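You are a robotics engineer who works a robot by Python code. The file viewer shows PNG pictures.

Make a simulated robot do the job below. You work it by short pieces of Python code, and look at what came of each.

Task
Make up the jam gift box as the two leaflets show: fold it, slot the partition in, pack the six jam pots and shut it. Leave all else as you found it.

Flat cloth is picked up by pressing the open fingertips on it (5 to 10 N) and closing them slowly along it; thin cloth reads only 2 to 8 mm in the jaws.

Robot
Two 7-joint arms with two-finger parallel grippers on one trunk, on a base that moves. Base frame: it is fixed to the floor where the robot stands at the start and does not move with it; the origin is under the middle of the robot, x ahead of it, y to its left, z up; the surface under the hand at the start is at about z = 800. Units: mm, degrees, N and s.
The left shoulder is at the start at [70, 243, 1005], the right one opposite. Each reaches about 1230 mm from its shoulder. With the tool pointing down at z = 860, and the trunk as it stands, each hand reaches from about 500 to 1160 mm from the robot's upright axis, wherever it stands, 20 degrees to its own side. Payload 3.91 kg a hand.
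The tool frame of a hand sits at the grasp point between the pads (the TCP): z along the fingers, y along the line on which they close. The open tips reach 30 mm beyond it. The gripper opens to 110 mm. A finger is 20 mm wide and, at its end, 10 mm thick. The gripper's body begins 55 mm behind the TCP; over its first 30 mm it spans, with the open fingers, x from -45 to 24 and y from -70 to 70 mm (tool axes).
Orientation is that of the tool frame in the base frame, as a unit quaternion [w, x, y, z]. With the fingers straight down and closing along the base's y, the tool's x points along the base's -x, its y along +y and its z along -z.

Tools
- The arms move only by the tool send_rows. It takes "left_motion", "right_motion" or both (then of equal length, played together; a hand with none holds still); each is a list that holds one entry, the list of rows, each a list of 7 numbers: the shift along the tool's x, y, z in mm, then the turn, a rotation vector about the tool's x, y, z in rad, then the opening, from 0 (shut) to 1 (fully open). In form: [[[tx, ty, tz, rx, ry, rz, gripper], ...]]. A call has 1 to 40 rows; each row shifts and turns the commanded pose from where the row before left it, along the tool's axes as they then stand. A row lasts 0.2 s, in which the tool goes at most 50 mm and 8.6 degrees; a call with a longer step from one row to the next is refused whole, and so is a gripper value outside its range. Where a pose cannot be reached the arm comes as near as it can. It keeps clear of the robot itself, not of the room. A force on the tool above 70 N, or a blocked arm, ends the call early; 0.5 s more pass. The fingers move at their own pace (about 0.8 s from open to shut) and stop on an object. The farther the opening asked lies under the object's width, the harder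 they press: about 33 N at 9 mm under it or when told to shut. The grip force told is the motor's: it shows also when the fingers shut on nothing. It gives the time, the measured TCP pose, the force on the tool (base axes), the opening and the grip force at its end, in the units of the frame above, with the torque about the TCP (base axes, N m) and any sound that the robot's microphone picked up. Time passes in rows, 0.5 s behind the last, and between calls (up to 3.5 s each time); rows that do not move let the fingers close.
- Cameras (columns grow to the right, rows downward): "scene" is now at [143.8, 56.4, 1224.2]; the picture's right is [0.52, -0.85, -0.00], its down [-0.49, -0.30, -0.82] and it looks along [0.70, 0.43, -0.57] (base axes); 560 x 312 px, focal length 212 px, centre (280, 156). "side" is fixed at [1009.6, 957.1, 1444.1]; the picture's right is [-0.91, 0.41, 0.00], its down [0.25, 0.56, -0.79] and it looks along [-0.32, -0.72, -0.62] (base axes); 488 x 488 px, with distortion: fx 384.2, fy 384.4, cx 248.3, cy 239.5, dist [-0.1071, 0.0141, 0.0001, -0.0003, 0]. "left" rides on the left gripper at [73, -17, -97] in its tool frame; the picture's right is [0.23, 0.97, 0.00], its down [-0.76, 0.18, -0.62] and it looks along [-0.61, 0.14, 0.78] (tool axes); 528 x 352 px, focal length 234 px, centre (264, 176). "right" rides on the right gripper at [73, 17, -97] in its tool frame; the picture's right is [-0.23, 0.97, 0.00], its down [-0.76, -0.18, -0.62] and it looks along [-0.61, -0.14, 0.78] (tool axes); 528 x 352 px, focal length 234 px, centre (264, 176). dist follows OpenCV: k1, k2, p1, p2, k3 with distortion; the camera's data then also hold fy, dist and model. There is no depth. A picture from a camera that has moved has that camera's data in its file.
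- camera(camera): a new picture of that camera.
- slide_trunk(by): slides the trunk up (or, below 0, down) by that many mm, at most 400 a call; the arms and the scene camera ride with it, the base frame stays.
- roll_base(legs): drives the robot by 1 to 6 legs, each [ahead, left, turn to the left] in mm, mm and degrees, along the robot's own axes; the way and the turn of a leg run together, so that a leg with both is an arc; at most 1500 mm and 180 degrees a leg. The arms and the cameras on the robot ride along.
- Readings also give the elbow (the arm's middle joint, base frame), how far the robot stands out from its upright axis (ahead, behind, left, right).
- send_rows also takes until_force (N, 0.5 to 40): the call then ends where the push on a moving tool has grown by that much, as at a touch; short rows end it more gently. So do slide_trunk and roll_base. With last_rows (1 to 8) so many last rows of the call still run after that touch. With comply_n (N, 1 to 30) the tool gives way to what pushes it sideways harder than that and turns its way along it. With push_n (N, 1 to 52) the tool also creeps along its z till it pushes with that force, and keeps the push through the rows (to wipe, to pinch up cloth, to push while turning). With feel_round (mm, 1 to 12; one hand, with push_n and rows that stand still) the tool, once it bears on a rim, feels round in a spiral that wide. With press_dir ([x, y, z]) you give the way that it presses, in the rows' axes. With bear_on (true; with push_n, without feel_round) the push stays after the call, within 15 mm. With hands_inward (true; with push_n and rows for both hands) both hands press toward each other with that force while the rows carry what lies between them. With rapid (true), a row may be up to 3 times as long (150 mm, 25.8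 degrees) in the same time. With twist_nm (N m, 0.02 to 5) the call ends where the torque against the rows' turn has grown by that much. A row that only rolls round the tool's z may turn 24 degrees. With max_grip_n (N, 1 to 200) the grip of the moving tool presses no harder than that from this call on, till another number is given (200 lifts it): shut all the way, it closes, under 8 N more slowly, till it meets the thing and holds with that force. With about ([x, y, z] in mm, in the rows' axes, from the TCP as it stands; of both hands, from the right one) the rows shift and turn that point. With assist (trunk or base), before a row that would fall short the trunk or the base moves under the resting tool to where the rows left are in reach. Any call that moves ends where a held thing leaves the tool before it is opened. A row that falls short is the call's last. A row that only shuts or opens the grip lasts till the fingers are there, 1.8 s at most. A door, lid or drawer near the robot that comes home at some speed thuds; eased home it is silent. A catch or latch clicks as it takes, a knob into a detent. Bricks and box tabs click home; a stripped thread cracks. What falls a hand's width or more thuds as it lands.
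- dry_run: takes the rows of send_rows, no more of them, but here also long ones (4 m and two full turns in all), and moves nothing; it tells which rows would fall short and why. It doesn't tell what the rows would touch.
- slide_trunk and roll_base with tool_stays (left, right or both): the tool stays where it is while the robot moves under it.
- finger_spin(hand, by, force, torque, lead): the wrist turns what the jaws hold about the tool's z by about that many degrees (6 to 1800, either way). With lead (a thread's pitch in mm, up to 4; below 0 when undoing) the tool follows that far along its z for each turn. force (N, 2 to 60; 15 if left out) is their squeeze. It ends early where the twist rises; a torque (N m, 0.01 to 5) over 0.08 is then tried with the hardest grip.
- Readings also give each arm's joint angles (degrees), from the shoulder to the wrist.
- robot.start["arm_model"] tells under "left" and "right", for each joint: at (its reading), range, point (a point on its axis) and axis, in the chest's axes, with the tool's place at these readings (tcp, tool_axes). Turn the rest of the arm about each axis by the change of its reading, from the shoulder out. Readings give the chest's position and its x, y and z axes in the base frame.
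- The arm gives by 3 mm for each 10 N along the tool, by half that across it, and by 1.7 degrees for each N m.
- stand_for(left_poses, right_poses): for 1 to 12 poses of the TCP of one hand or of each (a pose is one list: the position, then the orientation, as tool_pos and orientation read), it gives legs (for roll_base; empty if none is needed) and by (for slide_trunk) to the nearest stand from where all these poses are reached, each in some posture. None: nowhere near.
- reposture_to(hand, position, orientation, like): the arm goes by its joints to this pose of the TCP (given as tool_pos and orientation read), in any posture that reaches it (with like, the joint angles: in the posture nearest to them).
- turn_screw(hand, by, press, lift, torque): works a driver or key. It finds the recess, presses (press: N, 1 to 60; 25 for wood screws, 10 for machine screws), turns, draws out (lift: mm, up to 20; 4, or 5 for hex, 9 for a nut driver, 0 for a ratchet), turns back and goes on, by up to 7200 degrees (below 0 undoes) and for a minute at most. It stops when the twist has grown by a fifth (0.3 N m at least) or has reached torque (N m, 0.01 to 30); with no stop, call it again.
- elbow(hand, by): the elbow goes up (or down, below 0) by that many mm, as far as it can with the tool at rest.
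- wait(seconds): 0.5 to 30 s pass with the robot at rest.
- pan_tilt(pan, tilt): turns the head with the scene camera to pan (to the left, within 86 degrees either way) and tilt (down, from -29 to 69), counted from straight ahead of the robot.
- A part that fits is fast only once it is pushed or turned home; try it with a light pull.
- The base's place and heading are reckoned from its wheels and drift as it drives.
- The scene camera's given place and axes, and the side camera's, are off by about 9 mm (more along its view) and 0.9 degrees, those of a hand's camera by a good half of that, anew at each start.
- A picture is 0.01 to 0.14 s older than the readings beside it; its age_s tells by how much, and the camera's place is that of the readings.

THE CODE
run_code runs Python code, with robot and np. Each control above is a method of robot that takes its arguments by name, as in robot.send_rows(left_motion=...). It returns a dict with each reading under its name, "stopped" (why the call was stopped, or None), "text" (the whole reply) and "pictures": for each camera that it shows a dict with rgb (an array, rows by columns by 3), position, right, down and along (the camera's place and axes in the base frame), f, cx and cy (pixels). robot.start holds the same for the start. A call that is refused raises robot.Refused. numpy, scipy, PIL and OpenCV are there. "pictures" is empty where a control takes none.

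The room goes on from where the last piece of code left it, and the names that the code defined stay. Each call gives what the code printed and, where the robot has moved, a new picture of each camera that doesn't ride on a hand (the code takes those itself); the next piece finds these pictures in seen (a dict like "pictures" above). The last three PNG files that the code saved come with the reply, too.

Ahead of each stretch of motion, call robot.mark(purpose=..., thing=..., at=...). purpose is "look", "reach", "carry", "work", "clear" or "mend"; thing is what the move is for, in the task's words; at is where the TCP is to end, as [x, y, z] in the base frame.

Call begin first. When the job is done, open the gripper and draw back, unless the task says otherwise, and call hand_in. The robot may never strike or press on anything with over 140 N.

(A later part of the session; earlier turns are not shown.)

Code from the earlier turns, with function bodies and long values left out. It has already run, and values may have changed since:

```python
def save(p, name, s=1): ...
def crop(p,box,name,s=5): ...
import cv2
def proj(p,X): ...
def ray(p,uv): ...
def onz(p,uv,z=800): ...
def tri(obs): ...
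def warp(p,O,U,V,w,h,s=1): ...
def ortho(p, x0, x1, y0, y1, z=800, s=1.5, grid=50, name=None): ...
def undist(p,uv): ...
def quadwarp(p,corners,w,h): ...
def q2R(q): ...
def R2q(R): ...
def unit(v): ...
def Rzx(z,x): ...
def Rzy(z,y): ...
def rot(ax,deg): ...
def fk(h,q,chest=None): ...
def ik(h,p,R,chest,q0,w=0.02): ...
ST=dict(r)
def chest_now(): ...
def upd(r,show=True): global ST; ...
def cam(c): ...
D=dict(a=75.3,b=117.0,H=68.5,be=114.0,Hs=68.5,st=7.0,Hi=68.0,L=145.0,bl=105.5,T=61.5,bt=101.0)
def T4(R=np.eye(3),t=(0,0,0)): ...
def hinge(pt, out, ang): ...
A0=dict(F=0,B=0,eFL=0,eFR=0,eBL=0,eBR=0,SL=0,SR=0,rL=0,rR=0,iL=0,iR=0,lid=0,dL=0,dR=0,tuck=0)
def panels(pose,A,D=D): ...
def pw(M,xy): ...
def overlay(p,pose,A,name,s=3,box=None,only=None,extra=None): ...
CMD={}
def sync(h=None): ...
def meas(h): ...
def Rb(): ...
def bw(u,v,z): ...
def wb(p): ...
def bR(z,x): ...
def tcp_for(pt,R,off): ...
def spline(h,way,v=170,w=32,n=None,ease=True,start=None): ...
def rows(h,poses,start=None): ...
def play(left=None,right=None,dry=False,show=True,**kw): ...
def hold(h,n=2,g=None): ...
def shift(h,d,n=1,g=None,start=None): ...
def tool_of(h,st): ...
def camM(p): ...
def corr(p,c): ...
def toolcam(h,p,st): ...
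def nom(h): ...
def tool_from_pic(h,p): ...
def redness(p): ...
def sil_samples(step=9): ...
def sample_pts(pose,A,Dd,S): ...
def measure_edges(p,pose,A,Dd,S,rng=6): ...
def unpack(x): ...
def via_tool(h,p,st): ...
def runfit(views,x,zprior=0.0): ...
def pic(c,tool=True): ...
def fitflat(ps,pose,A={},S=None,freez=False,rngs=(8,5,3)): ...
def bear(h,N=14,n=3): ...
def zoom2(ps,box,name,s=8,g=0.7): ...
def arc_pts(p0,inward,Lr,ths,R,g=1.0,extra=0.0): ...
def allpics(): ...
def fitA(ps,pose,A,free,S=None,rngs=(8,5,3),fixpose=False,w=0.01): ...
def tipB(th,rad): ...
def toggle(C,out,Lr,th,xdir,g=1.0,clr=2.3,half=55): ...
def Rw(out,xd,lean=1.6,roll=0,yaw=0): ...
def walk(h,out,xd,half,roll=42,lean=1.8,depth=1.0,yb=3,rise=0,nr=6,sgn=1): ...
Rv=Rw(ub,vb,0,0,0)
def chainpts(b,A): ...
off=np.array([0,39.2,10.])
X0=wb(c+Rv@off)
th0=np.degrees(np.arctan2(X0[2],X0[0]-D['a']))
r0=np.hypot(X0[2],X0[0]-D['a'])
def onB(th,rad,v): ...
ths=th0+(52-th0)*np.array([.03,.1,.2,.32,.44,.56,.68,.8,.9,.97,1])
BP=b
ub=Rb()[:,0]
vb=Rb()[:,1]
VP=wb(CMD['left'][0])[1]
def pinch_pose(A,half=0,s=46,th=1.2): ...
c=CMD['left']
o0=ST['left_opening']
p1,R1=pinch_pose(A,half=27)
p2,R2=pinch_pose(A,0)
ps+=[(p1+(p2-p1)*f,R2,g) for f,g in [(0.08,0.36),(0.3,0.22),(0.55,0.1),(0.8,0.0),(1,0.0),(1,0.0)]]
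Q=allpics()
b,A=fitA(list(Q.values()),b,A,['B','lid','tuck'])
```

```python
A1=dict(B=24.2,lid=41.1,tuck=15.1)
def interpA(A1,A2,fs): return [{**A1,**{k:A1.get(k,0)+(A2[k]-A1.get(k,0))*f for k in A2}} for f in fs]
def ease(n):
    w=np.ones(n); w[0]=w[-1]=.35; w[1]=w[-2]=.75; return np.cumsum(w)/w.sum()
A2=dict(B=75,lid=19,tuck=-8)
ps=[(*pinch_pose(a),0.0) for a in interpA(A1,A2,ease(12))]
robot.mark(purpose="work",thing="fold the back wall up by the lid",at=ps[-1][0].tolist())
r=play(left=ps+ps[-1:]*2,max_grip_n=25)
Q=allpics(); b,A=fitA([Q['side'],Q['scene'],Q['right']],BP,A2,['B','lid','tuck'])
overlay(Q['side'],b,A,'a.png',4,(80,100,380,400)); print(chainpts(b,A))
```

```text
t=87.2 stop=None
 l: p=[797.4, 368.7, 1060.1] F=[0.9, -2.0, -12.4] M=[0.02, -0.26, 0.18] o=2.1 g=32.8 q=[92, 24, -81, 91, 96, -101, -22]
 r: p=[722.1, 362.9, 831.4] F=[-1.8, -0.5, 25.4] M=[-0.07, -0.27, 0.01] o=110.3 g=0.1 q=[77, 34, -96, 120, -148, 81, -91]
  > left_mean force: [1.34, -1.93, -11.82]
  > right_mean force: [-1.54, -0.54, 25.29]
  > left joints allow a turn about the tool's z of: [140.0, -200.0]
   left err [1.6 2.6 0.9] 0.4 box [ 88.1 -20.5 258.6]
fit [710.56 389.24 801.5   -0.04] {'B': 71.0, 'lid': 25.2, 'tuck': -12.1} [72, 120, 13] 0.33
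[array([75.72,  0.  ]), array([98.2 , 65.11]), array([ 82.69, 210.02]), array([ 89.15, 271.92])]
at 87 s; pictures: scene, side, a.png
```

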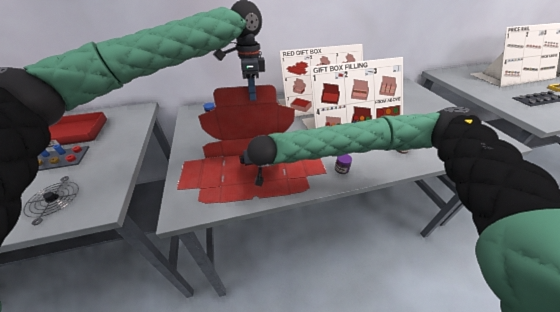

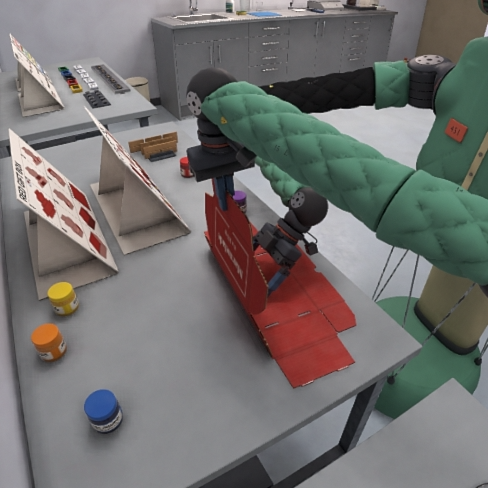

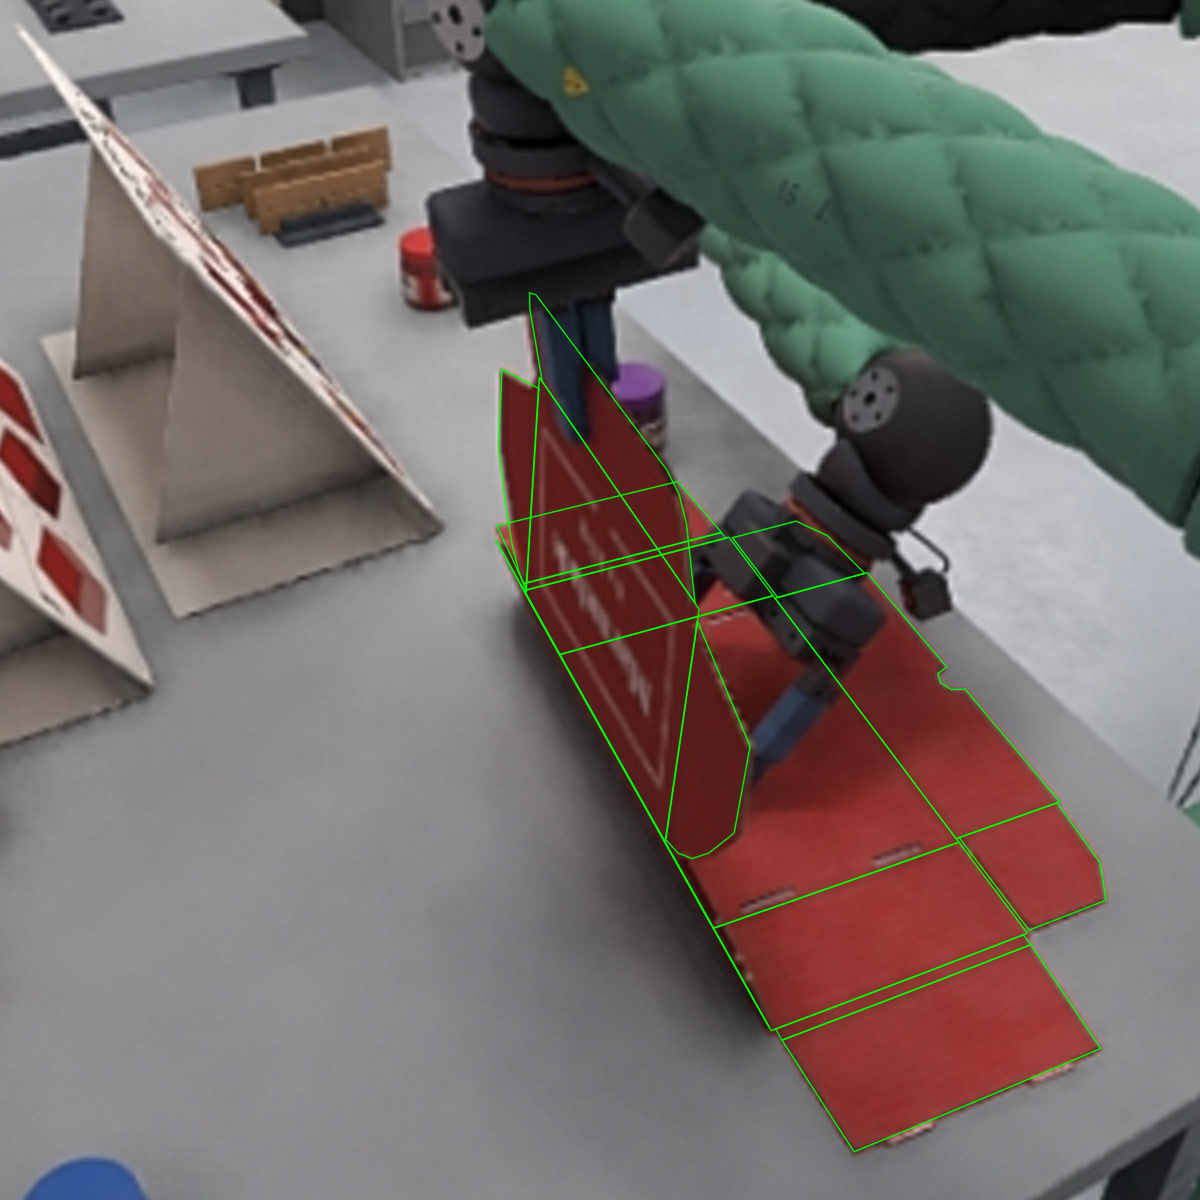

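```python
A3=dict(B=98,lid=22,tuck=-12)
ps=[(*pinch_pose(a),0.0) for a in interpA(A2,A3,ease(7))]
robot.mark(purpose="work",thing="fold the back wall up by the lid",at=ps[-1][0].tolist())
play(left=ps,dry=True)
r=play(left=ps+ps[-1:],max_grip_n=25)
Q=allpics(); b,A=fitA([Q['side'],Q['scene'],Q['right']],BP,A3,['B','lid','tuck'])
overlay(Q['side'],b,A,'a.png',4,(80,100,380,400)); print(chainpts(b,A))
```

```text
every row is in reach
t=89.3 stop=None
 l: p=[689.1, 367.5, 1043.4] F=[5.4, -4.1, -9.9] M=[0.1, -0.23, 0.09] o=1.9 g=33.1 q=[92, 30, -84, 116, 77, -94, -5]
 r: p=[721.8, 364.1, 831.7] F=[-3.0, 1.1, 25.1] M=[-0.07, -0.21, -0.11] o=110.3 g=0.1 q=[77, 34, -96, 120, -148, 81, -91]
  > left joints allow a turn about the tool's z of: [160.0, -180.0]
   left err [0.9 1.5 3.4] 0.2 box [-20.2 -21.7 241.9]
fit [710.35 389.99 801.5   -0.14] {'B': 98.9, 'lid': 19.7, 'tuck': -12.2} [75, 78, 11] 0.2
[array([75.52,  0.  ]), array([64.84, 68.05]), array([ -5.07, 195.92]), array([-22.7 , 255.61])]
at 89 s; pictures: scene, side, a.png
```

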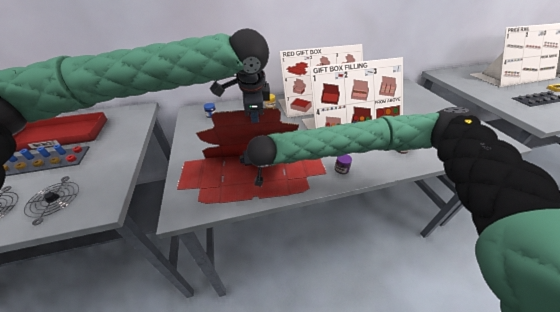

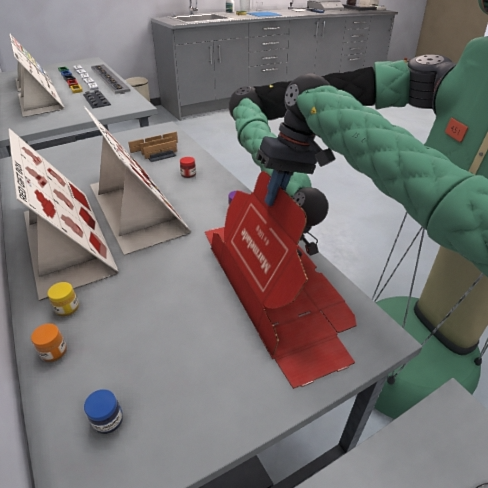

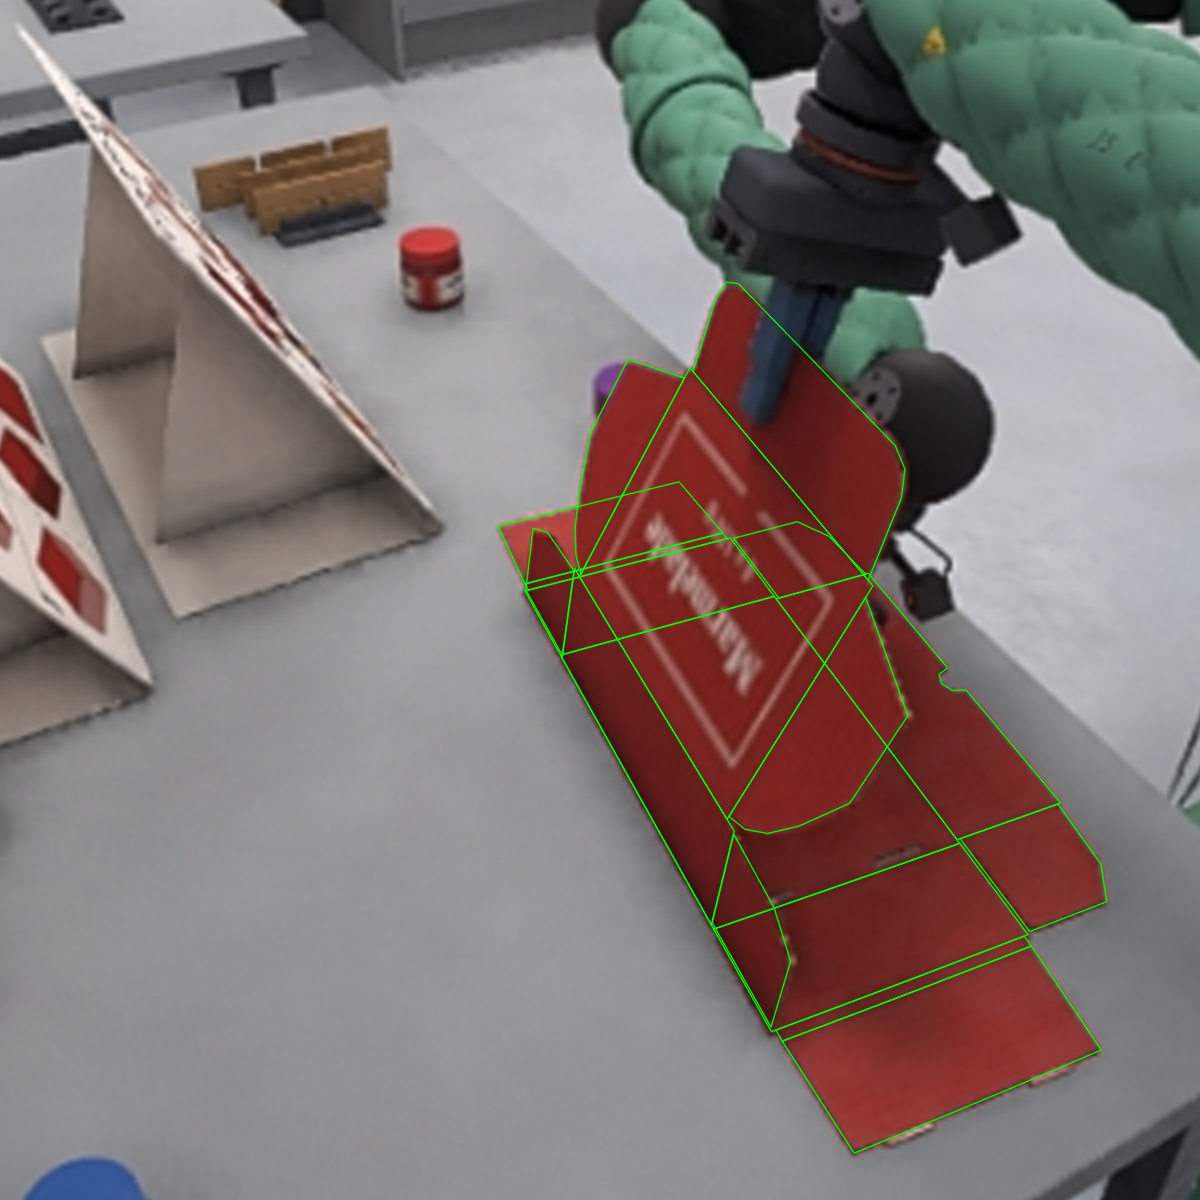

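```python
BP=[b[0],b[1],802.5,b[3]]; ub=Rb()[:,0]; vb=Rb()[:,1]
p1,R1=pinch_pose(dict(B=88,lid=24,tuck=-5))
way=[(p1,R1,0.25),(bw(50,0,292),Rw(ub,vb,-3),0.8),(bw(95,20,328),Rw(ub,vb,3),1.0),(bw(190,45,328),Rw(ub,vb,8),1.0)]
ps=spline('left',way,v=150)
robot.mark(purpose="clear",thing="lid's tuck flap",at=ps[-1][0].tolist())
play(left=ps,dry=True)
r=play(left=ps,max_grip_n=200)
Q=allpics(); b,A=fitA([Q['side'],Q['scene'],Q['left']],BP,dict(B=75,lid=22,tuck=3),['B','lid','tuck'],rngs=(12,8,5,3))
overlay(Q['side'],b,A,'a.png',4,(80,100,380,400)); overlay(Q['left'],b,A,'c.png',2.5); print(chainpts(b,A))
```

```text
every row is in reach
t=91.9 stop=None
 l: p=[903.3, 436.4, 1132.8] F=[0.1, 0.4, -0.1] M=[-0.01, -0.02, -0.03] o=109.5 g=0.0 q=[99, 22, -86, 71, 102, -105, -39]
 r: p=[721.9, 364.1, 831.7] F=[-3.6, -0.9, 24.1] M=[-0.05, -0.21, -0.03] o=110.3 g=0.0 q=[77, 34, -96, 120, -148, 81, -91]
  > left joints allow a turn about the tool's z of: [130.0, -230.0]
   left err [2.8 1.9 2.3] 0.7 box [192.8  46.9 330.3]
fit [710.46 389.93 802.5   -0.21] {'B': 60.6, 'lid': 28.9, 'tuck': -29.1} [66, 129, 19] 0.41
[array([74.57,  0.  ]), array([108.4,  60. ]), array([109.69, 205.73]), array([140.45, 259.84])]
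at 92 s; pictures: scene, side, a.png, c.png
```

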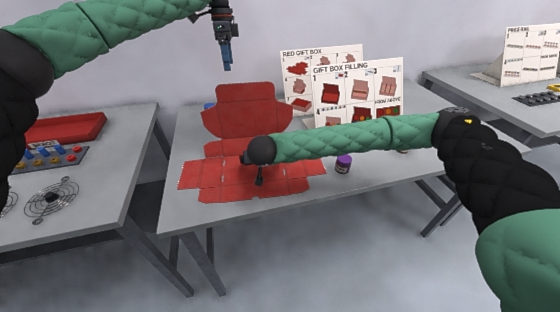

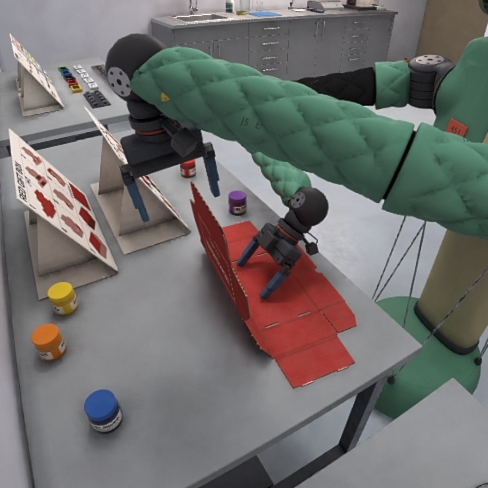

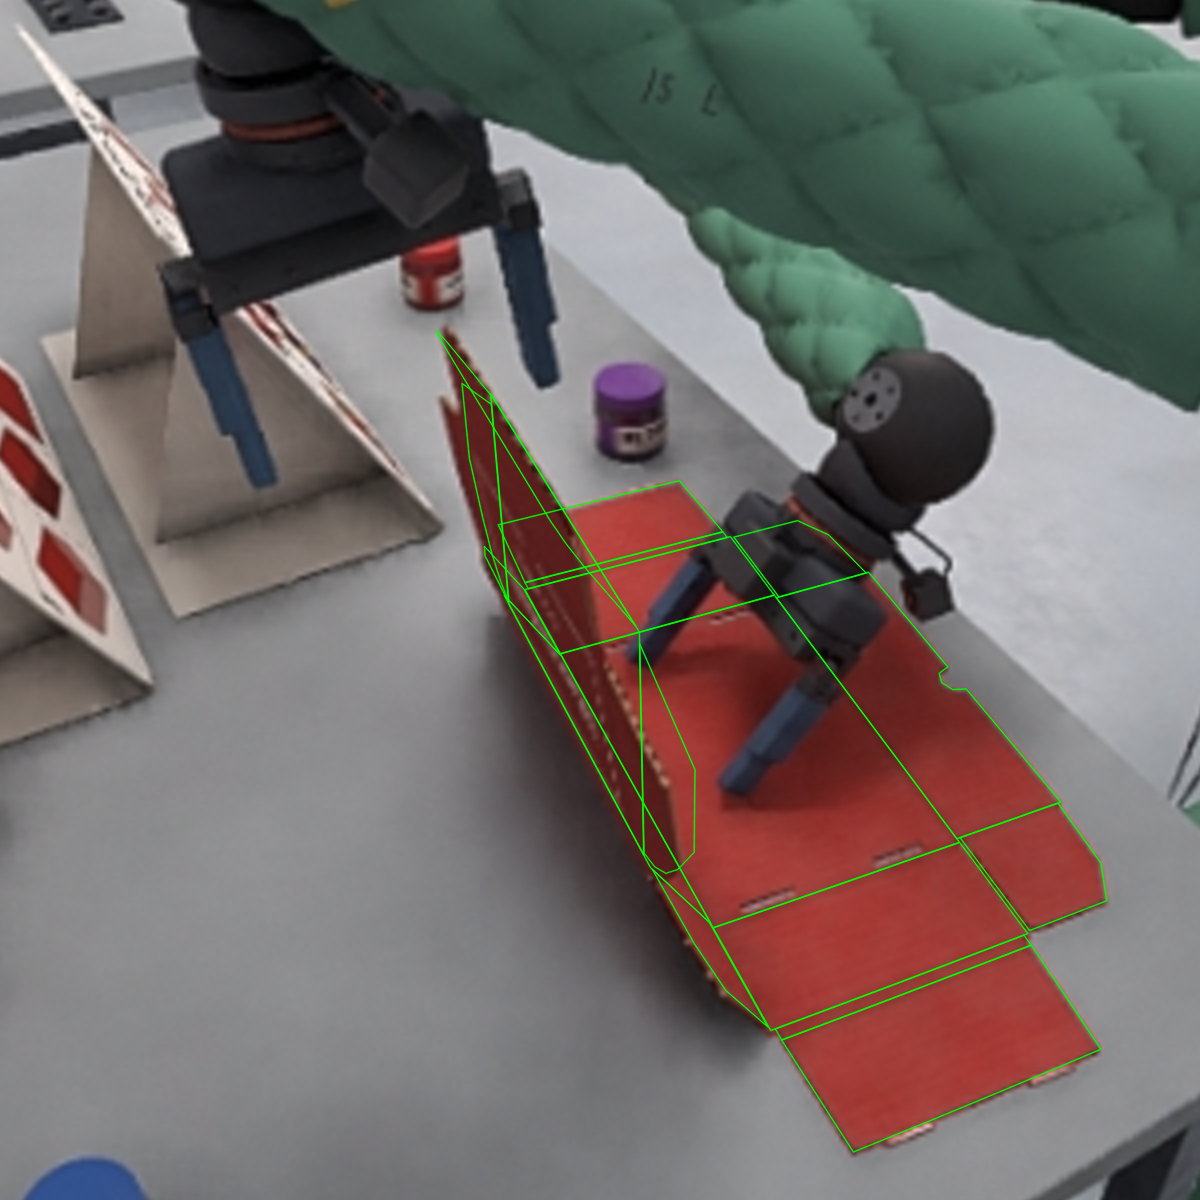

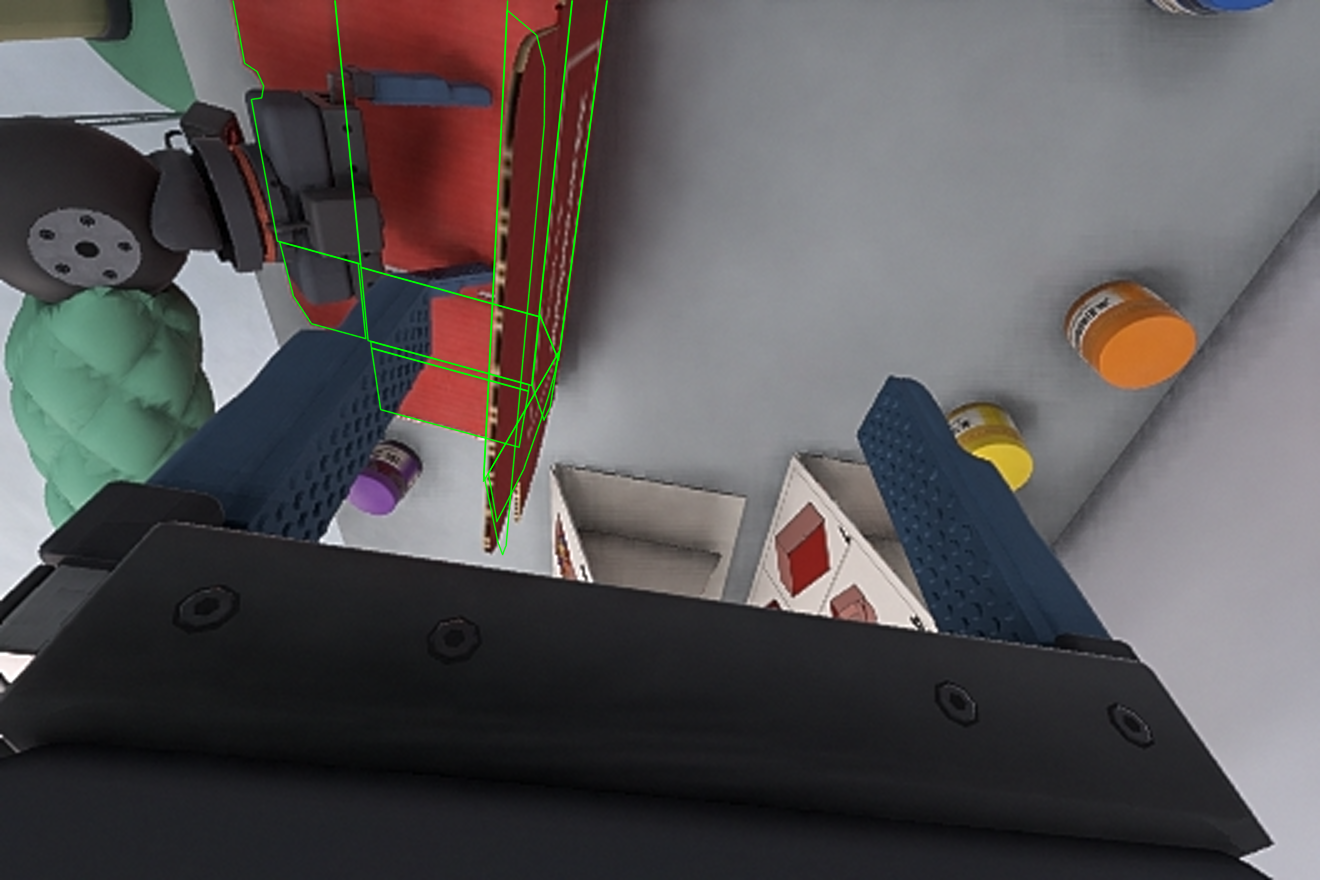

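```python
from scipy.optimize import minimize
TH=3.0
def masks(p):
    im=p['rgb'].astype(float); R_,G_,B_=im[...,0],im[...,1],im[...,2]
    red=(R_>1.45*G_)&(R_>1.45*B_)&(R_>55)&(G_<1.35*B_+8)
    mx=im.max(-1); mn=im.min(-1)
    bg=(mx-mn<22)&(mn>88)
    return red,bg
def render(p,pose,A,ss=2):
    Hh,Ww=p['rgb'].shape[:2]; m=np.zeros((Hh*ss,Ww*ss),np.uint8)
    for n,(M,poly) in panels(pose,A).items():
        poly=np.array(poly,float)
        for z in (0,-TH/2,-TH):
            X=pw(M,np.c_[poly,np.full(len(poly),z)])
            if ((X-p['position'])@p['along']).min()<15: continue
            uv=proj(p,X)*ss-0.5
            cv2.fillPoly(m,[np.clip(uv*16,-2e5,2e5).astype(np.int32)],255,cv2.LINE_8,4)
    return cv2.resize(m,(Ww,Hh),interpolation=cv2.INTER_AREA)/255.
def fitM(ps,pose,A,free,fitpose=False,steps=(8,4,2,1,.5),verbose=True):
    A={**A0,**A}; pose=list(pose); MK=[]
    for p in ps:
        red,bg=masks(p); near=cv2.dilate((render(p,pose,A)>0).astype(np.uint8),np.ones((35,35),np.uint8))>0
        MK.append((red&near,bg))
    names=list(free)+(['x','y','yaw'] if fitpose else []); sc=np.array([1.]*len(free)+([.5,.5,.2] if fitpose else []))
    y=np.array([A[k] for k in free]+([pose[0],pose[1],pose[3]] if fitpose else []),float); y0=y.copy()
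    def mk(y): return ([y[-3],y[-2],pose[2],y[-1]] if fitpose else pose),{**A,**dict(zip(free,y))}
    def cost(y):
        po,Aa=mk(y); c=0.01*np.sum(((y-y0)/sc)**2)
        for p,(red,bg) in zip(ps,MK):
            m=render(p,po,Aa); c+=((1-m)[red].sum()+m[bg].sum())*(1 if p['f']>300 or p['f']<220 else 0.3)
        return c
    c=cost(y); n=len(y); dirs=list(np.eye(n))+[np.eye(n)[i]-np.eye(n)[i+1] for i in range(len(free)-1)]
    for st in steps:
        for it in range(6):
            imp=False
            for d in dirs:
                for sg in (1,-1):
                    y2=y+sg*st*sc*d; c2=cost(y2)
                    if c2<c: y,c,imp=y2,c2,True; break
            if not imp: break
    po,Aa=mk(y)
    if verbose: print('fitM',np.array(po),{k:round(float(Aa[k]),1) for k in free},round(c))
    return [float(v) for v in po],Aa
def hand_pts(p,R,g):
    h=55*g; Q_=[]
    def box(x0,x1,y0,y1,z0,z1,st=10):
        X=np.stack(np.meshgrid(*[np.linspace(a,b,max(2,int((b-a)/st)+1)) for a,b in((x0,x1),(y0,y1),(z0,z1))]),-1).reshape(-1,3); return X
    parts={}
    parts['fing']=np.concatenate([box(-10,10,h,h+10,8,30),box(-10,10,-h-10,-h,8,30),box(-10,10,h,h+16,-45,8),box(-10,10,-h-16,-h,-45,8),box(-13,13,h,h+20,-57,-45),box(-13,13,-h-20,-h,-57,-45)])
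    parts['body']=np.concatenate([box(-24,24,-70,70,-112,-55,14),box(-45,-24,-20,20,-100,-57),box(-36,36,-36,36,-150,-112,18)])
    parts['cam']=box(58,102,-35,35,-126,-86,15)
    return {k:p+v@R.T for k,v in parts.items()}
def dist_panels(X,pose,A,only=None):
    best=(1e9,None)
    for n,(M,poly) in panels(pose,A).items():
        if only and n not in only: continue
        L=(X-M[:3,3])@M[:3,:3]; poly=np.array(poly,float); a=poly; e=np.roll(poly,-1,0)-poly
        t=np.clip(((L[:,None,:2]-a)*e).sum(-1)/(e*e).sum(-1),0,1); d2=np.linalg.norm(L[:,None,:2]-a-t[...,None]*e,axis=-1).min(1)
        from matplotlib.path import Path as _P
        d2=np.where(_P(poly).contains_points(L[:,:2]),0,d2)
        d=np.hypot(d2,np.maximum(abs(L[:,2]+TH/2)-TH/2,0)).min()
        if d<best[0]: best=(round(float(d)),n)
    return best
try:
    import matplotlib
except Exception as e: print('no mpl')
b,A=fitM([Q['side'],Q['scene'],Q['left']],BP,dict(B=61,lid=18,tuck=5),['B','lid','tuck'])
overlay(Q['side'],b,A,'a.png',4,(80,100,380,400)); overlay(Q['left'],b,A,'c.png',2.5);
```

```text
no mpl
fitM [710.35 389.99 802.5   -0.14] {'B': 59.0, 'lid': 22.0, 'tuck': 7.5} 846
at 92 s; pictures: a.png, c.png
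```

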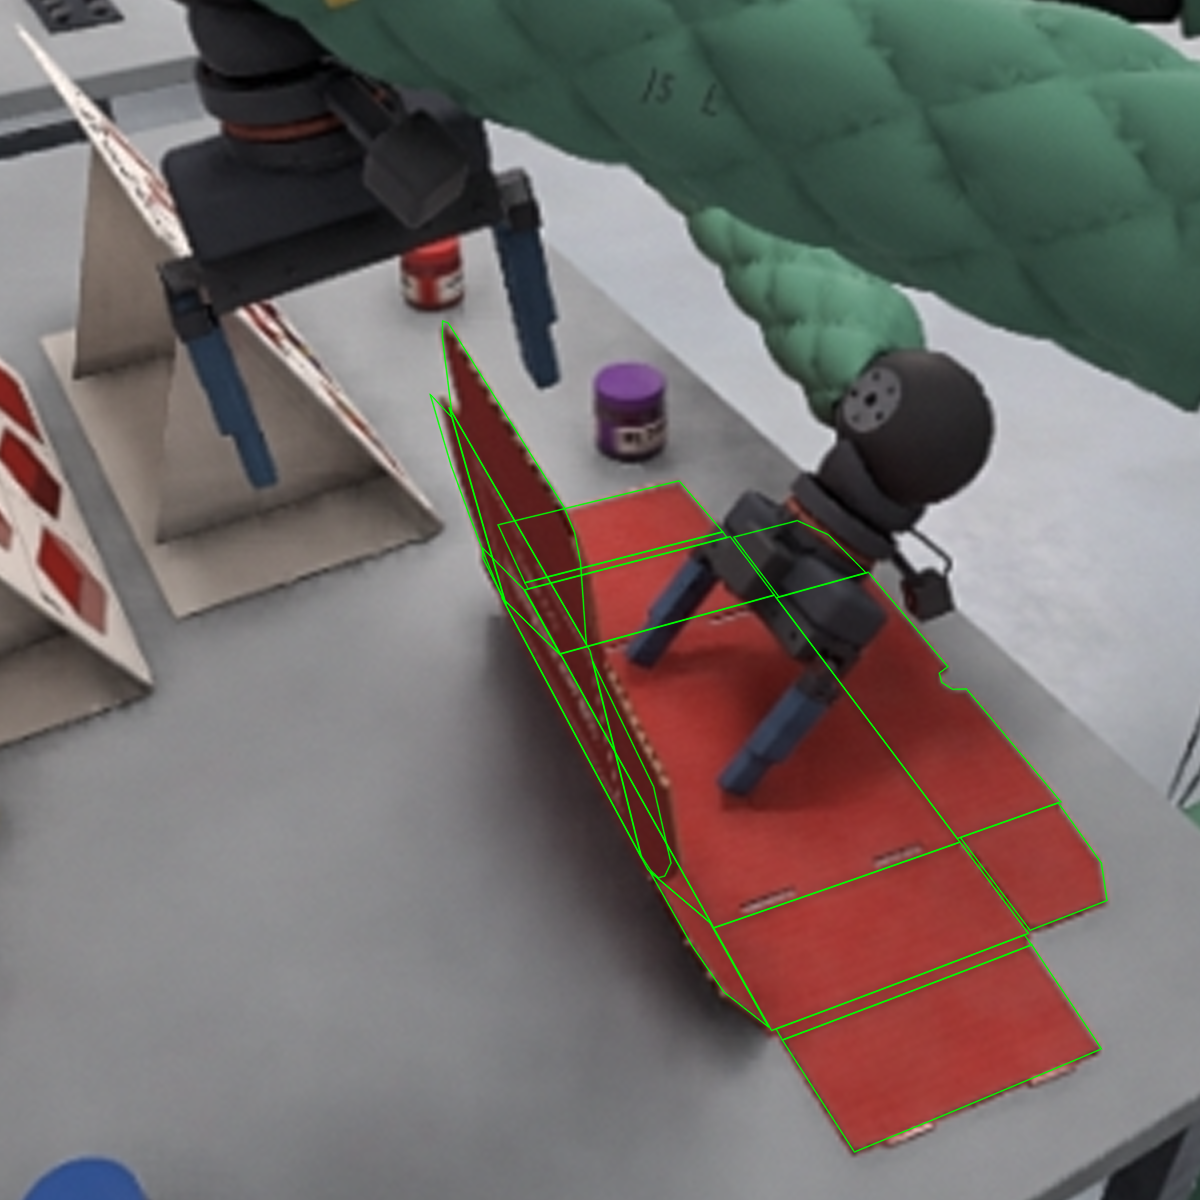

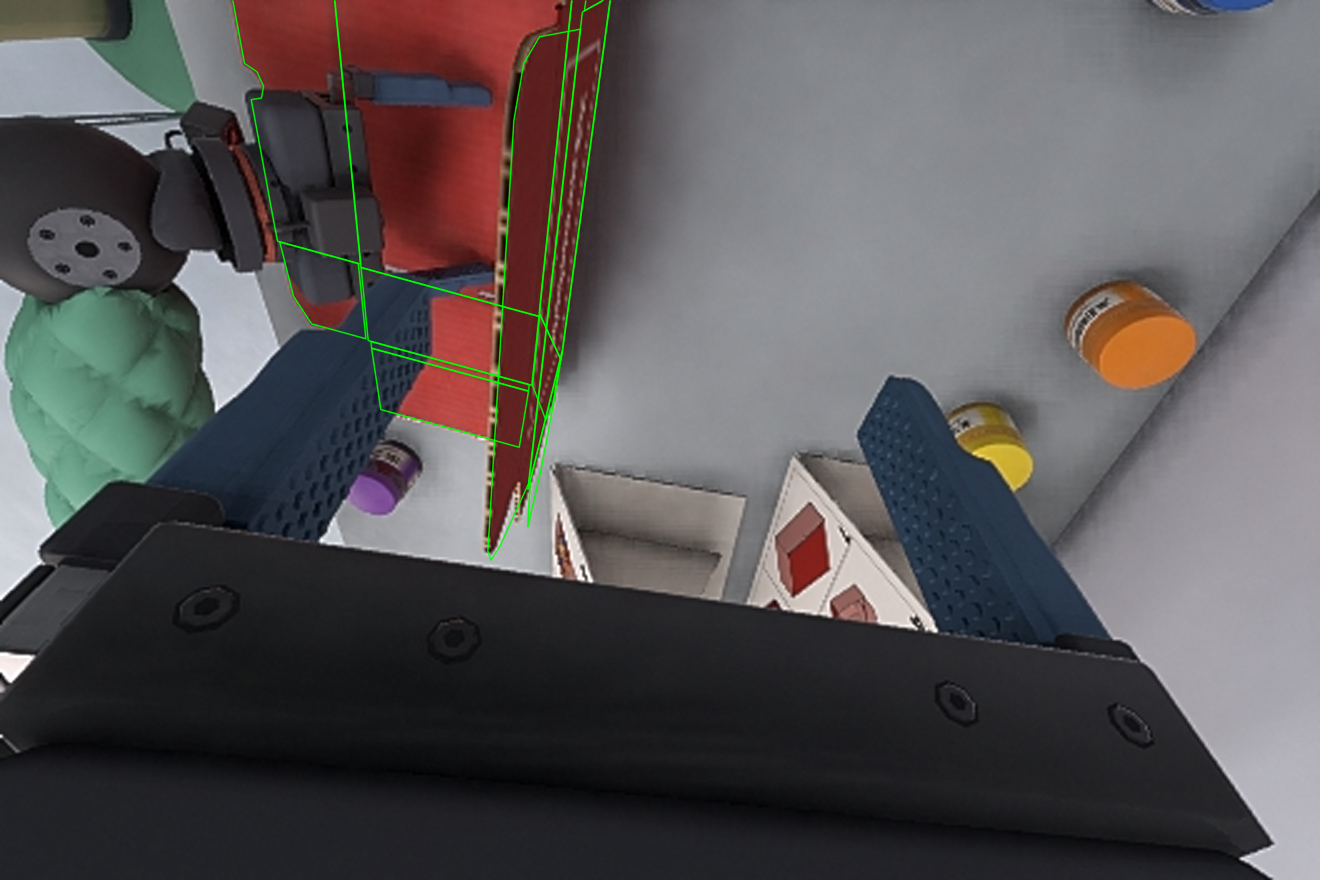

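```python
def inpoly(poly,q):
    a=poly; b=np.roll(poly,-1,0); x=q[:,None,0]; y=q[:,None,1]
    c=((a[:,1]>y)!=(b[:,1]>y))&(x<(b[:,0]-a[:,0])*(y-a[:,1])/(b[:,1]-a[:,1]+1e-12)+a[:,0])
    return c.sum(1)%2==1
def dist_panels(X,pose,A,only=None,skip=()):
    best=(1e9,None)
    for n,(M,poly) in panels(pose,A).items():
        if (only and n not in only) or n in skip: continue
        L=(X-M[:3,3])@M[:3,:3]; poly=np.array(poly,float); a=poly; e=np.roll(poly,-1,0)-poly
        t=np.clip(((L[:,None,:2]-a)*e).sum(-1)/(e*e).sum(-1),0,1); d2=np.linalg.norm(L[:,None,:2]-a-t[...,None]*e,axis=-1).min(1)
        d2=np.where(inpoly(poly,L[:,:2]),0,d2)
        d=np.hypot(d2,np.maximum(abs(L[:,2]+TH/2)-TH/2,0)).min()
        if d<best[0]: best=(round(float(d)),n)
    return best
from scipy.spatial import cKDTree
# leaflets as point sheets
def sheet(bl,br,tl):
    bl,br,tl=map(np.array,(bl,br,tl)); return np.array([bl+(br-bl)*a+(tl-bl)*c for a in np.linspace(0,1,30) for c in np.linspace(0,1,22)])
LEAF=np.r_[sheet([1023,200,802],[1066,-225,802],[1168,222,1065]),sheet([812,118,802],[860,-300,802],[957,135,1065])]
def check(h,ps,As=None,other=None,every=1,skip=()):
    q=np.array(ST[h+'_joint angles']); oh='left' if h=='right' else 'right'
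    qo=np.array(ST[oh+'_joint angles'])
    for i,(p,R,g) in enumerate(ps):
        q,e=ik(h,p,R,chest_now(),q,0.05)
        if i%every and i!=len(ps)-1: continue
        pts=fk(h,q,chest_now())[2]; W=p-R[:,2]*190; el=pts[3]
        fa=np.linspace(W,el,25); hp=hand_pts(p,R,g); Aa=As[i] if isinstance(As,list) else (As or A)
        o=(other[min(i,len(other)-1)] if other else CMD[oh]); op=np.concatenate(list(hand_pts(*o).values())); oW=o[0]-o[1][:,2]*190
        qo,_=ik(oh,o[0],o[1],chest_now(),qo,0.05); ofa=np.linspace(oW,fk(oh,qo,chest_now())[2][3],25)
        allh=np.concatenate(list(hp.values())); T_=cKDTree(op); T2=cKDTree(ofa)
        dh=min(T_.query(allh)[0].min(),T2.query(allh)[0].min()-52,T_.query(fa)[0].min()-52,T2.query(fa)[0].min()-104)
        d=dist_panels(fa,BP,Aa); TL_=cKDTree(LEAF)
        print(i,np.round(wb(p)).astype(int),'fing',dist_panels(hp['fing'],BP,Aa,skip=skip),'body',dist_panels(hp['body'],BP,Aa),'cam',dist_panels(hp['cam'],BP,Aa),'arm',(d[0]-52,d[1]),'hands',round(dh),'leaf',round(min(TL_.query(allh)[0].min(),TL_.query(fa)[0].min()-52)),'zmin',round(allh[:,2].min()-800.5),'q',np.round(q).astype(int).tolist(),'' if e<2 else 'ERR%d'%e)
def pushB(th,s=56,v=70,lean=16):
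    t=np.radians(th); X=bw(D['a']+s*np.cos(t)+3*np.sin(t),v,s*np.sin(t)-3*np.cos(t)); R=Rw(ub,vb,lean)
    return (tcp_for(X,R,[0,-64,28]),R,1.0)
st=pushB(60); st=(st[0]+ub*16,st[1],1.0)
ps0=spline('left',[(bw(245,65,300),None,None),(bw(238,70,170),Rw(ub,vb,16),None),st],v=200)
check('left',ps0,A,every=2)
ths=[62,68,76,85,94,103,111,118,124,128]
ps1=[pushB(t) for t in ths]
check('left',ps1,[dict(B=t,lid=min(22,118-t),tuck=7) for t in ths])
check('left',[pushB(140)],dict(B=140,lid=-36,tuck=7))
```

```text
0 [206  50 324] fing (38, 'tuck') body (123, 'tuck') cam (158, 'tuck') arm (180, 'tuck') hands 237 leaf 278 zmin 287 q [99, 21, -86, 68, 101, -105, -41] 
2 [245  66 289] fing (39, 'tuck') body (100, 'tuck') cam (149, 'tuck') arm (154, 'tuck') hands 246 leaf 259 zmin 251 q [97, 19, -87, 60, 99, -104, -47] 
4 [241  70 208] fing (34, 'tuck') body (51, 'tuck') cam (104, 'tuck') arm (91, 'tuck') hands 200 leaf 244 zmin 165 q [92, 19, -89, 60, 100, -103, -48] 
6 [229  70 130] fing (32, 'lid') body (41, 'tuck') cam (87, 'tuck') arm (36, 'tuck') hands 164 leaf 238 zmin 86 q [88, 19, -90, 61, 99, -100, -48] 
8 [198  70  68] fing (11, 'lid') body (19, 'lid') cam (58, 'dL') arm (1, 'tuck') hands 104 leaf 242 zmin 24 q [84, 22, -91, 67, 98, -96, -45] 
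9 [190  70  56] fing (5, 'lid') body (14, 'lid') cam (53, 'dL') arm (-4, 'tuck') hands 93 leaf 243 zmin 12 q [84, 22, -91, 68, 97, -95, -44] 
0 [173  70  57] fing (0, 'B') body (3, 'lid') cam (43, 'dL') arm (-3, 'tuck') hands 78 leaf 249 zmin 13 q [84, 24, -91, 72, 98, -95, -42] 
1 [167  70  60] fing (0, 'B') body (12, 'lid') cam (54, 'dL') arm (12, 'tuck') hands 74 leaf 252 zmin 15 q [84, 24, -91, 73, 98, -95, -41] 
2 [160  70  63] fing (0, 'B') body (23, 'lid') cam (68, 'dL') arm (30, 'dL') hands 70 leaf 255 zmin 18 q [84, 25, -91, 75, 98, -95, -40] 
3 [152  70  65] fing (0, 'B') body (35, 'lid') cam (81, 'dL') arm (42, 'dL') hands 65 leaf 259 zmin 20 q [84, 26, -91, 76, 98, -95, -39] 
4 [143  70  65] fing (0, 'B') body (46, 'lid') cam (93, 'dL') arm (58, 'dL') hands 59 leaf 263 zmin 21 q [84, 26, -91, 78, 98, -95, -38] 
5 [134  70  65] fing (0, 'B') body (50, 'lid') cam (97, 'dL') arm (65, 'dL') hands 52 leaf 267 zmin 20 q [84, 27, -91, 80, 98, -95, -38] 
6 [126  70  63] fing (0, 'B') body (52, 'lid') cam (98, 'dL') arm (68, 'dL') hands 45 leaf 270 zmin 18 q [84, 28, -91, 81, 98, -94, -37] 
7 [120  70  60] fing (0, 'B') body (53, 'lid') cam (100, 'dL') arm (72, 'dL') hands 39 leaf 273 zmin 15 q [84, 28, -91, 82, 98, -94, -36] 
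8 [115  70  57] fing (0, 'B') body (55, 'lid') cam (101, 'dL') arm (74, 'dL') hands 33 leaf 275 zmin 13 q [83, 28, -91, 83, 98, -94, -36] 
9 [112  70  55] fing (0, 'B') body (56, 'lid') cam (102, 'dL') arm (76, 'dL') hands 30 leaf 276 zmin 10 q [83, 29, -92, 84, 98, -94, -35] 
0 [103  70  48] fing (0, 'B') body (43, 'lid') cam (89, 'dL') arm (60, 'dL') hands 21 leaf 279 zmin 3 q [83, 29, -92, 85, 98, -93, -35]
at 92 s; pictures: none, as the robot has not moved
```

```python
def pushB(th,s=58,v=72,lean=None):
    lean=np.interp(th,[80,140],[17,11]) if lean is None else lean
    t=np.radians(th); X=bw(D['a']+s*np.cos(t)+3*np.sin(t),v,s*np.sin(t)-3*np.cos(t)); R=Rw(ub,vb,lean,np.interp(th,[70,110],[-8,0]))
    return (tcp_for(X,R,[0,-64,28]),R,1.0)
st=pushB(60); st=(st[0]+ub*16,st[1],1.0)
ps0=spline('left',[(bw(245,65,300),None,None),(bw(238,74,170),st[1],None),st],v=200)
ths=[63,70,78,87,96,105,113,120,125,128]
ps1=[pushB(t) for t in ths]
robot.mark(purpose="reach",thing="outside of the back wall",at=st[0].tolist())
play(left=ps0+ps1,dry=True)
r=play(left=ps0,show=False)
robot.mark(purpose="work",thing="overbend the back wall",at=ps1[-1][0].tolist())
r=play(left=ps1+ps1[-1:]*2)
Q=allpics(); b,A=fitM([Q['side'],Q['scene']],BP,dict(B=128,lid=-15,tuck=7),['B','lid'])
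overlay(Q['side'],b,A,'a.png',4,(80,100,380,400)); overlay(Q['left'],b,A,'c.png',2.5);
```

```text
every row is in reach
t=97.6 stop=None
 l: p=[821.6, 462.7, 867.5] F=[8.9, -0.6, 2.5] M=[-0.05, 0.05, 0.0] o=108.1 g=0.0 q=[84, 30, -91, 87, 95, -93, -33]
 r: p=[721.5, 364.1, 831.5] F=[-3.1, -1.4, 27.2] M=[-0.03, -0.57, -0.04] o=110.3 g=0.0 q=[78, 34, -97, 120, -148, 81, -90]
  > left_mean force: [9.6, -0.36, 3.55]
  > right_mean force: [-2.66, -2.07, 26.98]
  > left joints allow a turn about the tool's z of: [130.0, -210.0]
   left err [1.5 1.  3.6] 0.5 box [111.1  73.   65. ]
fitM [710.35 389.99 802.5   -0.14] {'B': 127.0, 'lid': -6.0} 334
at 98 s; pictures: scene, side, a.png, c.png
```

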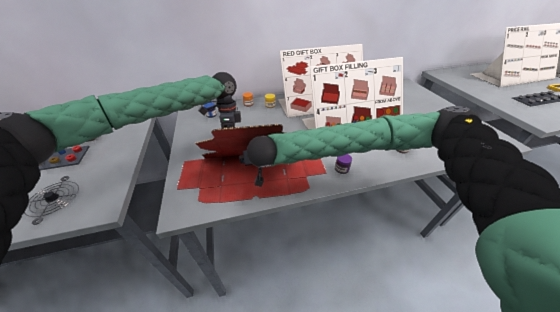

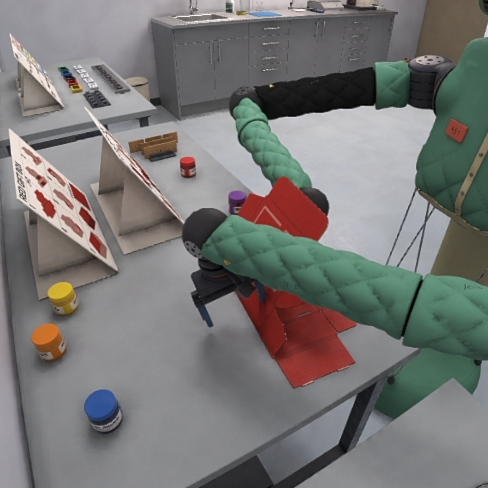

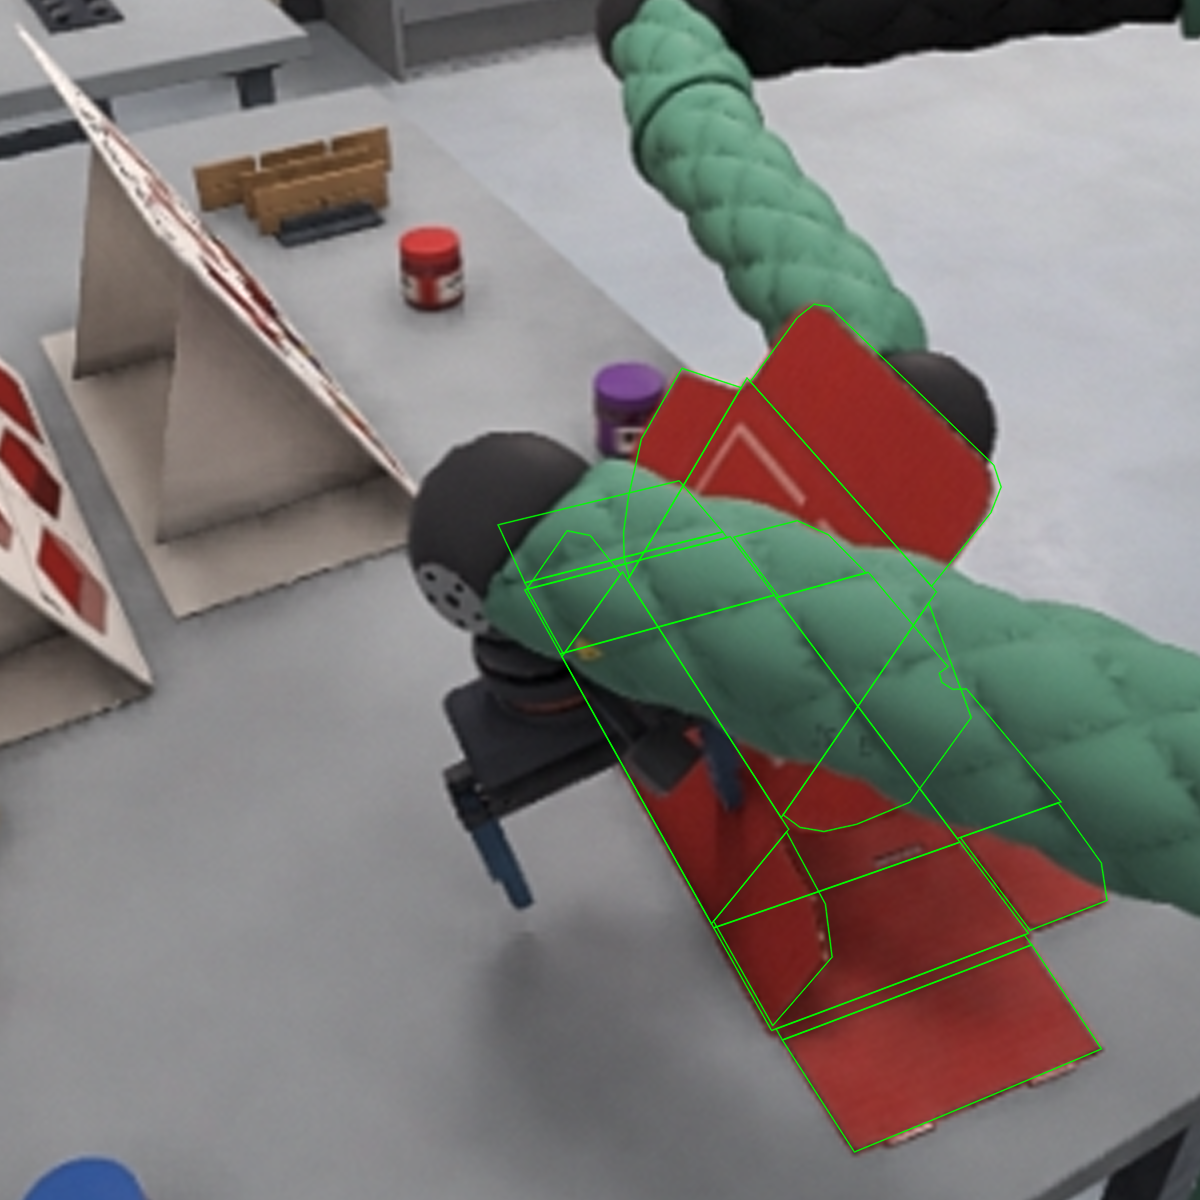

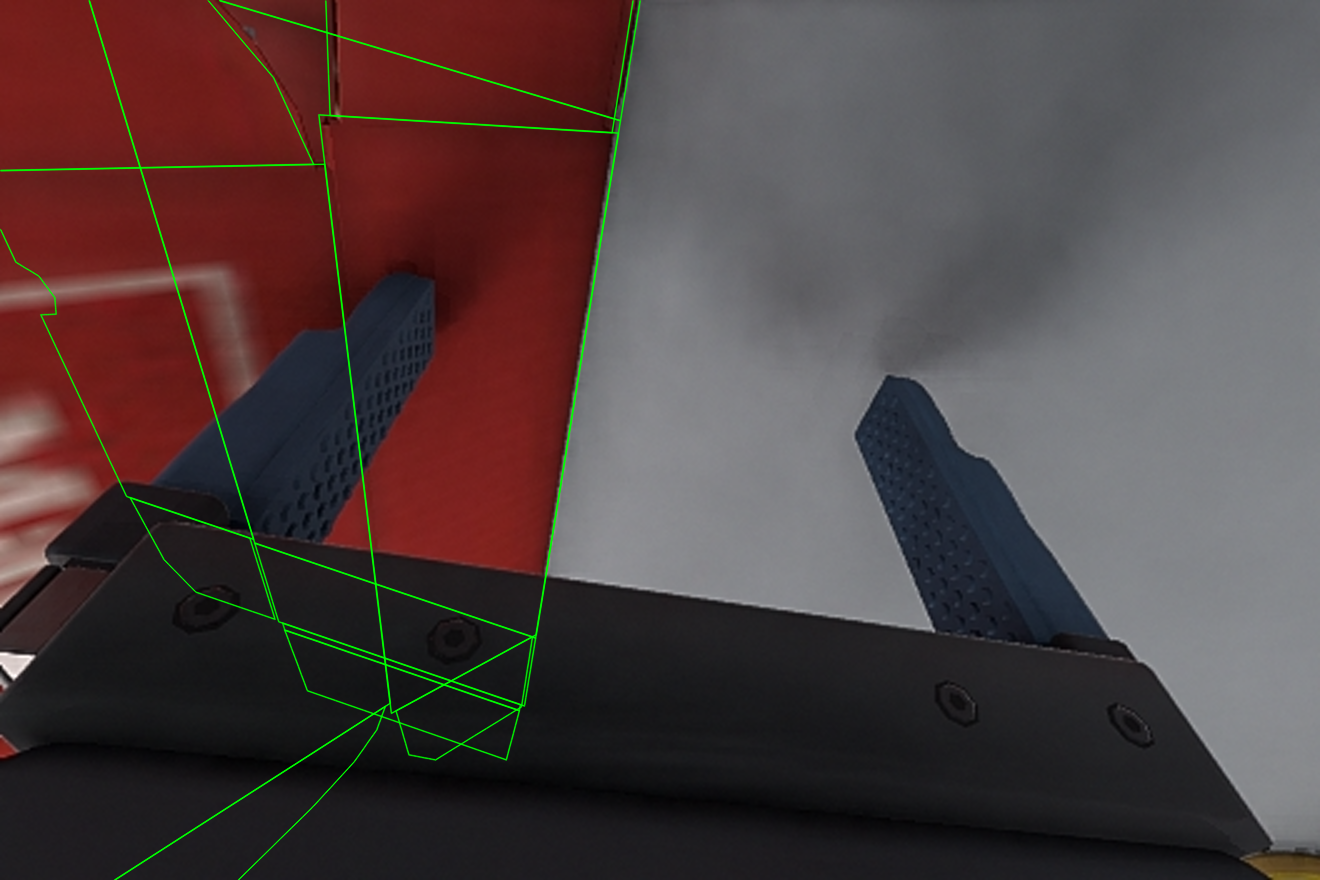

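```python
ps=[pushB(t,s=57,lean=l) for t,l in [(131,11.5),(136,10.5),(141,9.5),(144,9),(145,9)]]
robot.mark(purpose="work",thing="overbend the back wall",at=ps[-1][0].tolist())
r=play(left=ps+ps[-1:]*3)
Q=allpics(); b,A=fitM([Q['side'],Q['scene']],BP,dict(B=140,lid=-28,tuck=7),['B','lid'])
overlay(Q['side'],b,A,'a.png',4,(80,100,380,400)); overlay(Q['left'],b,A,'c.png',2.5);
```

```text
t=99.3 stop=None
 l: p=[811.0, 463.0, 863.1] F=[11.2, 0.6, 9.7] M=[0.05, 0.47, -0.03] o=108.0 g=0.1 q=[84, 31, -91, 90, 93, -91, -31]
 r: p=[721.5, 364.1, 831.5] F=[-4.2, 0.2, 26.4] M=[-0.05, -0.6, -0.07] o=110.3 g=0.1 q=[78, 34, -97, 120, -148, 81, -90]
  > left_mean force: [10.72, 0.42, 10.32]
  > right_mean force: [-4.08, -0.07, 25.98]
  > left joints allow a turn about the tool's z of: [140.0, -200.0]
   left err [3.4 1.2 7.8] 1.2 box [100.5  73.3  60.6]
fitM [710.35 389.99 802.5   -0.14] {'B': 141.5, 'lid': -35.5} 293
at 99 s; pictures: scene, side, a.png, c.png
```

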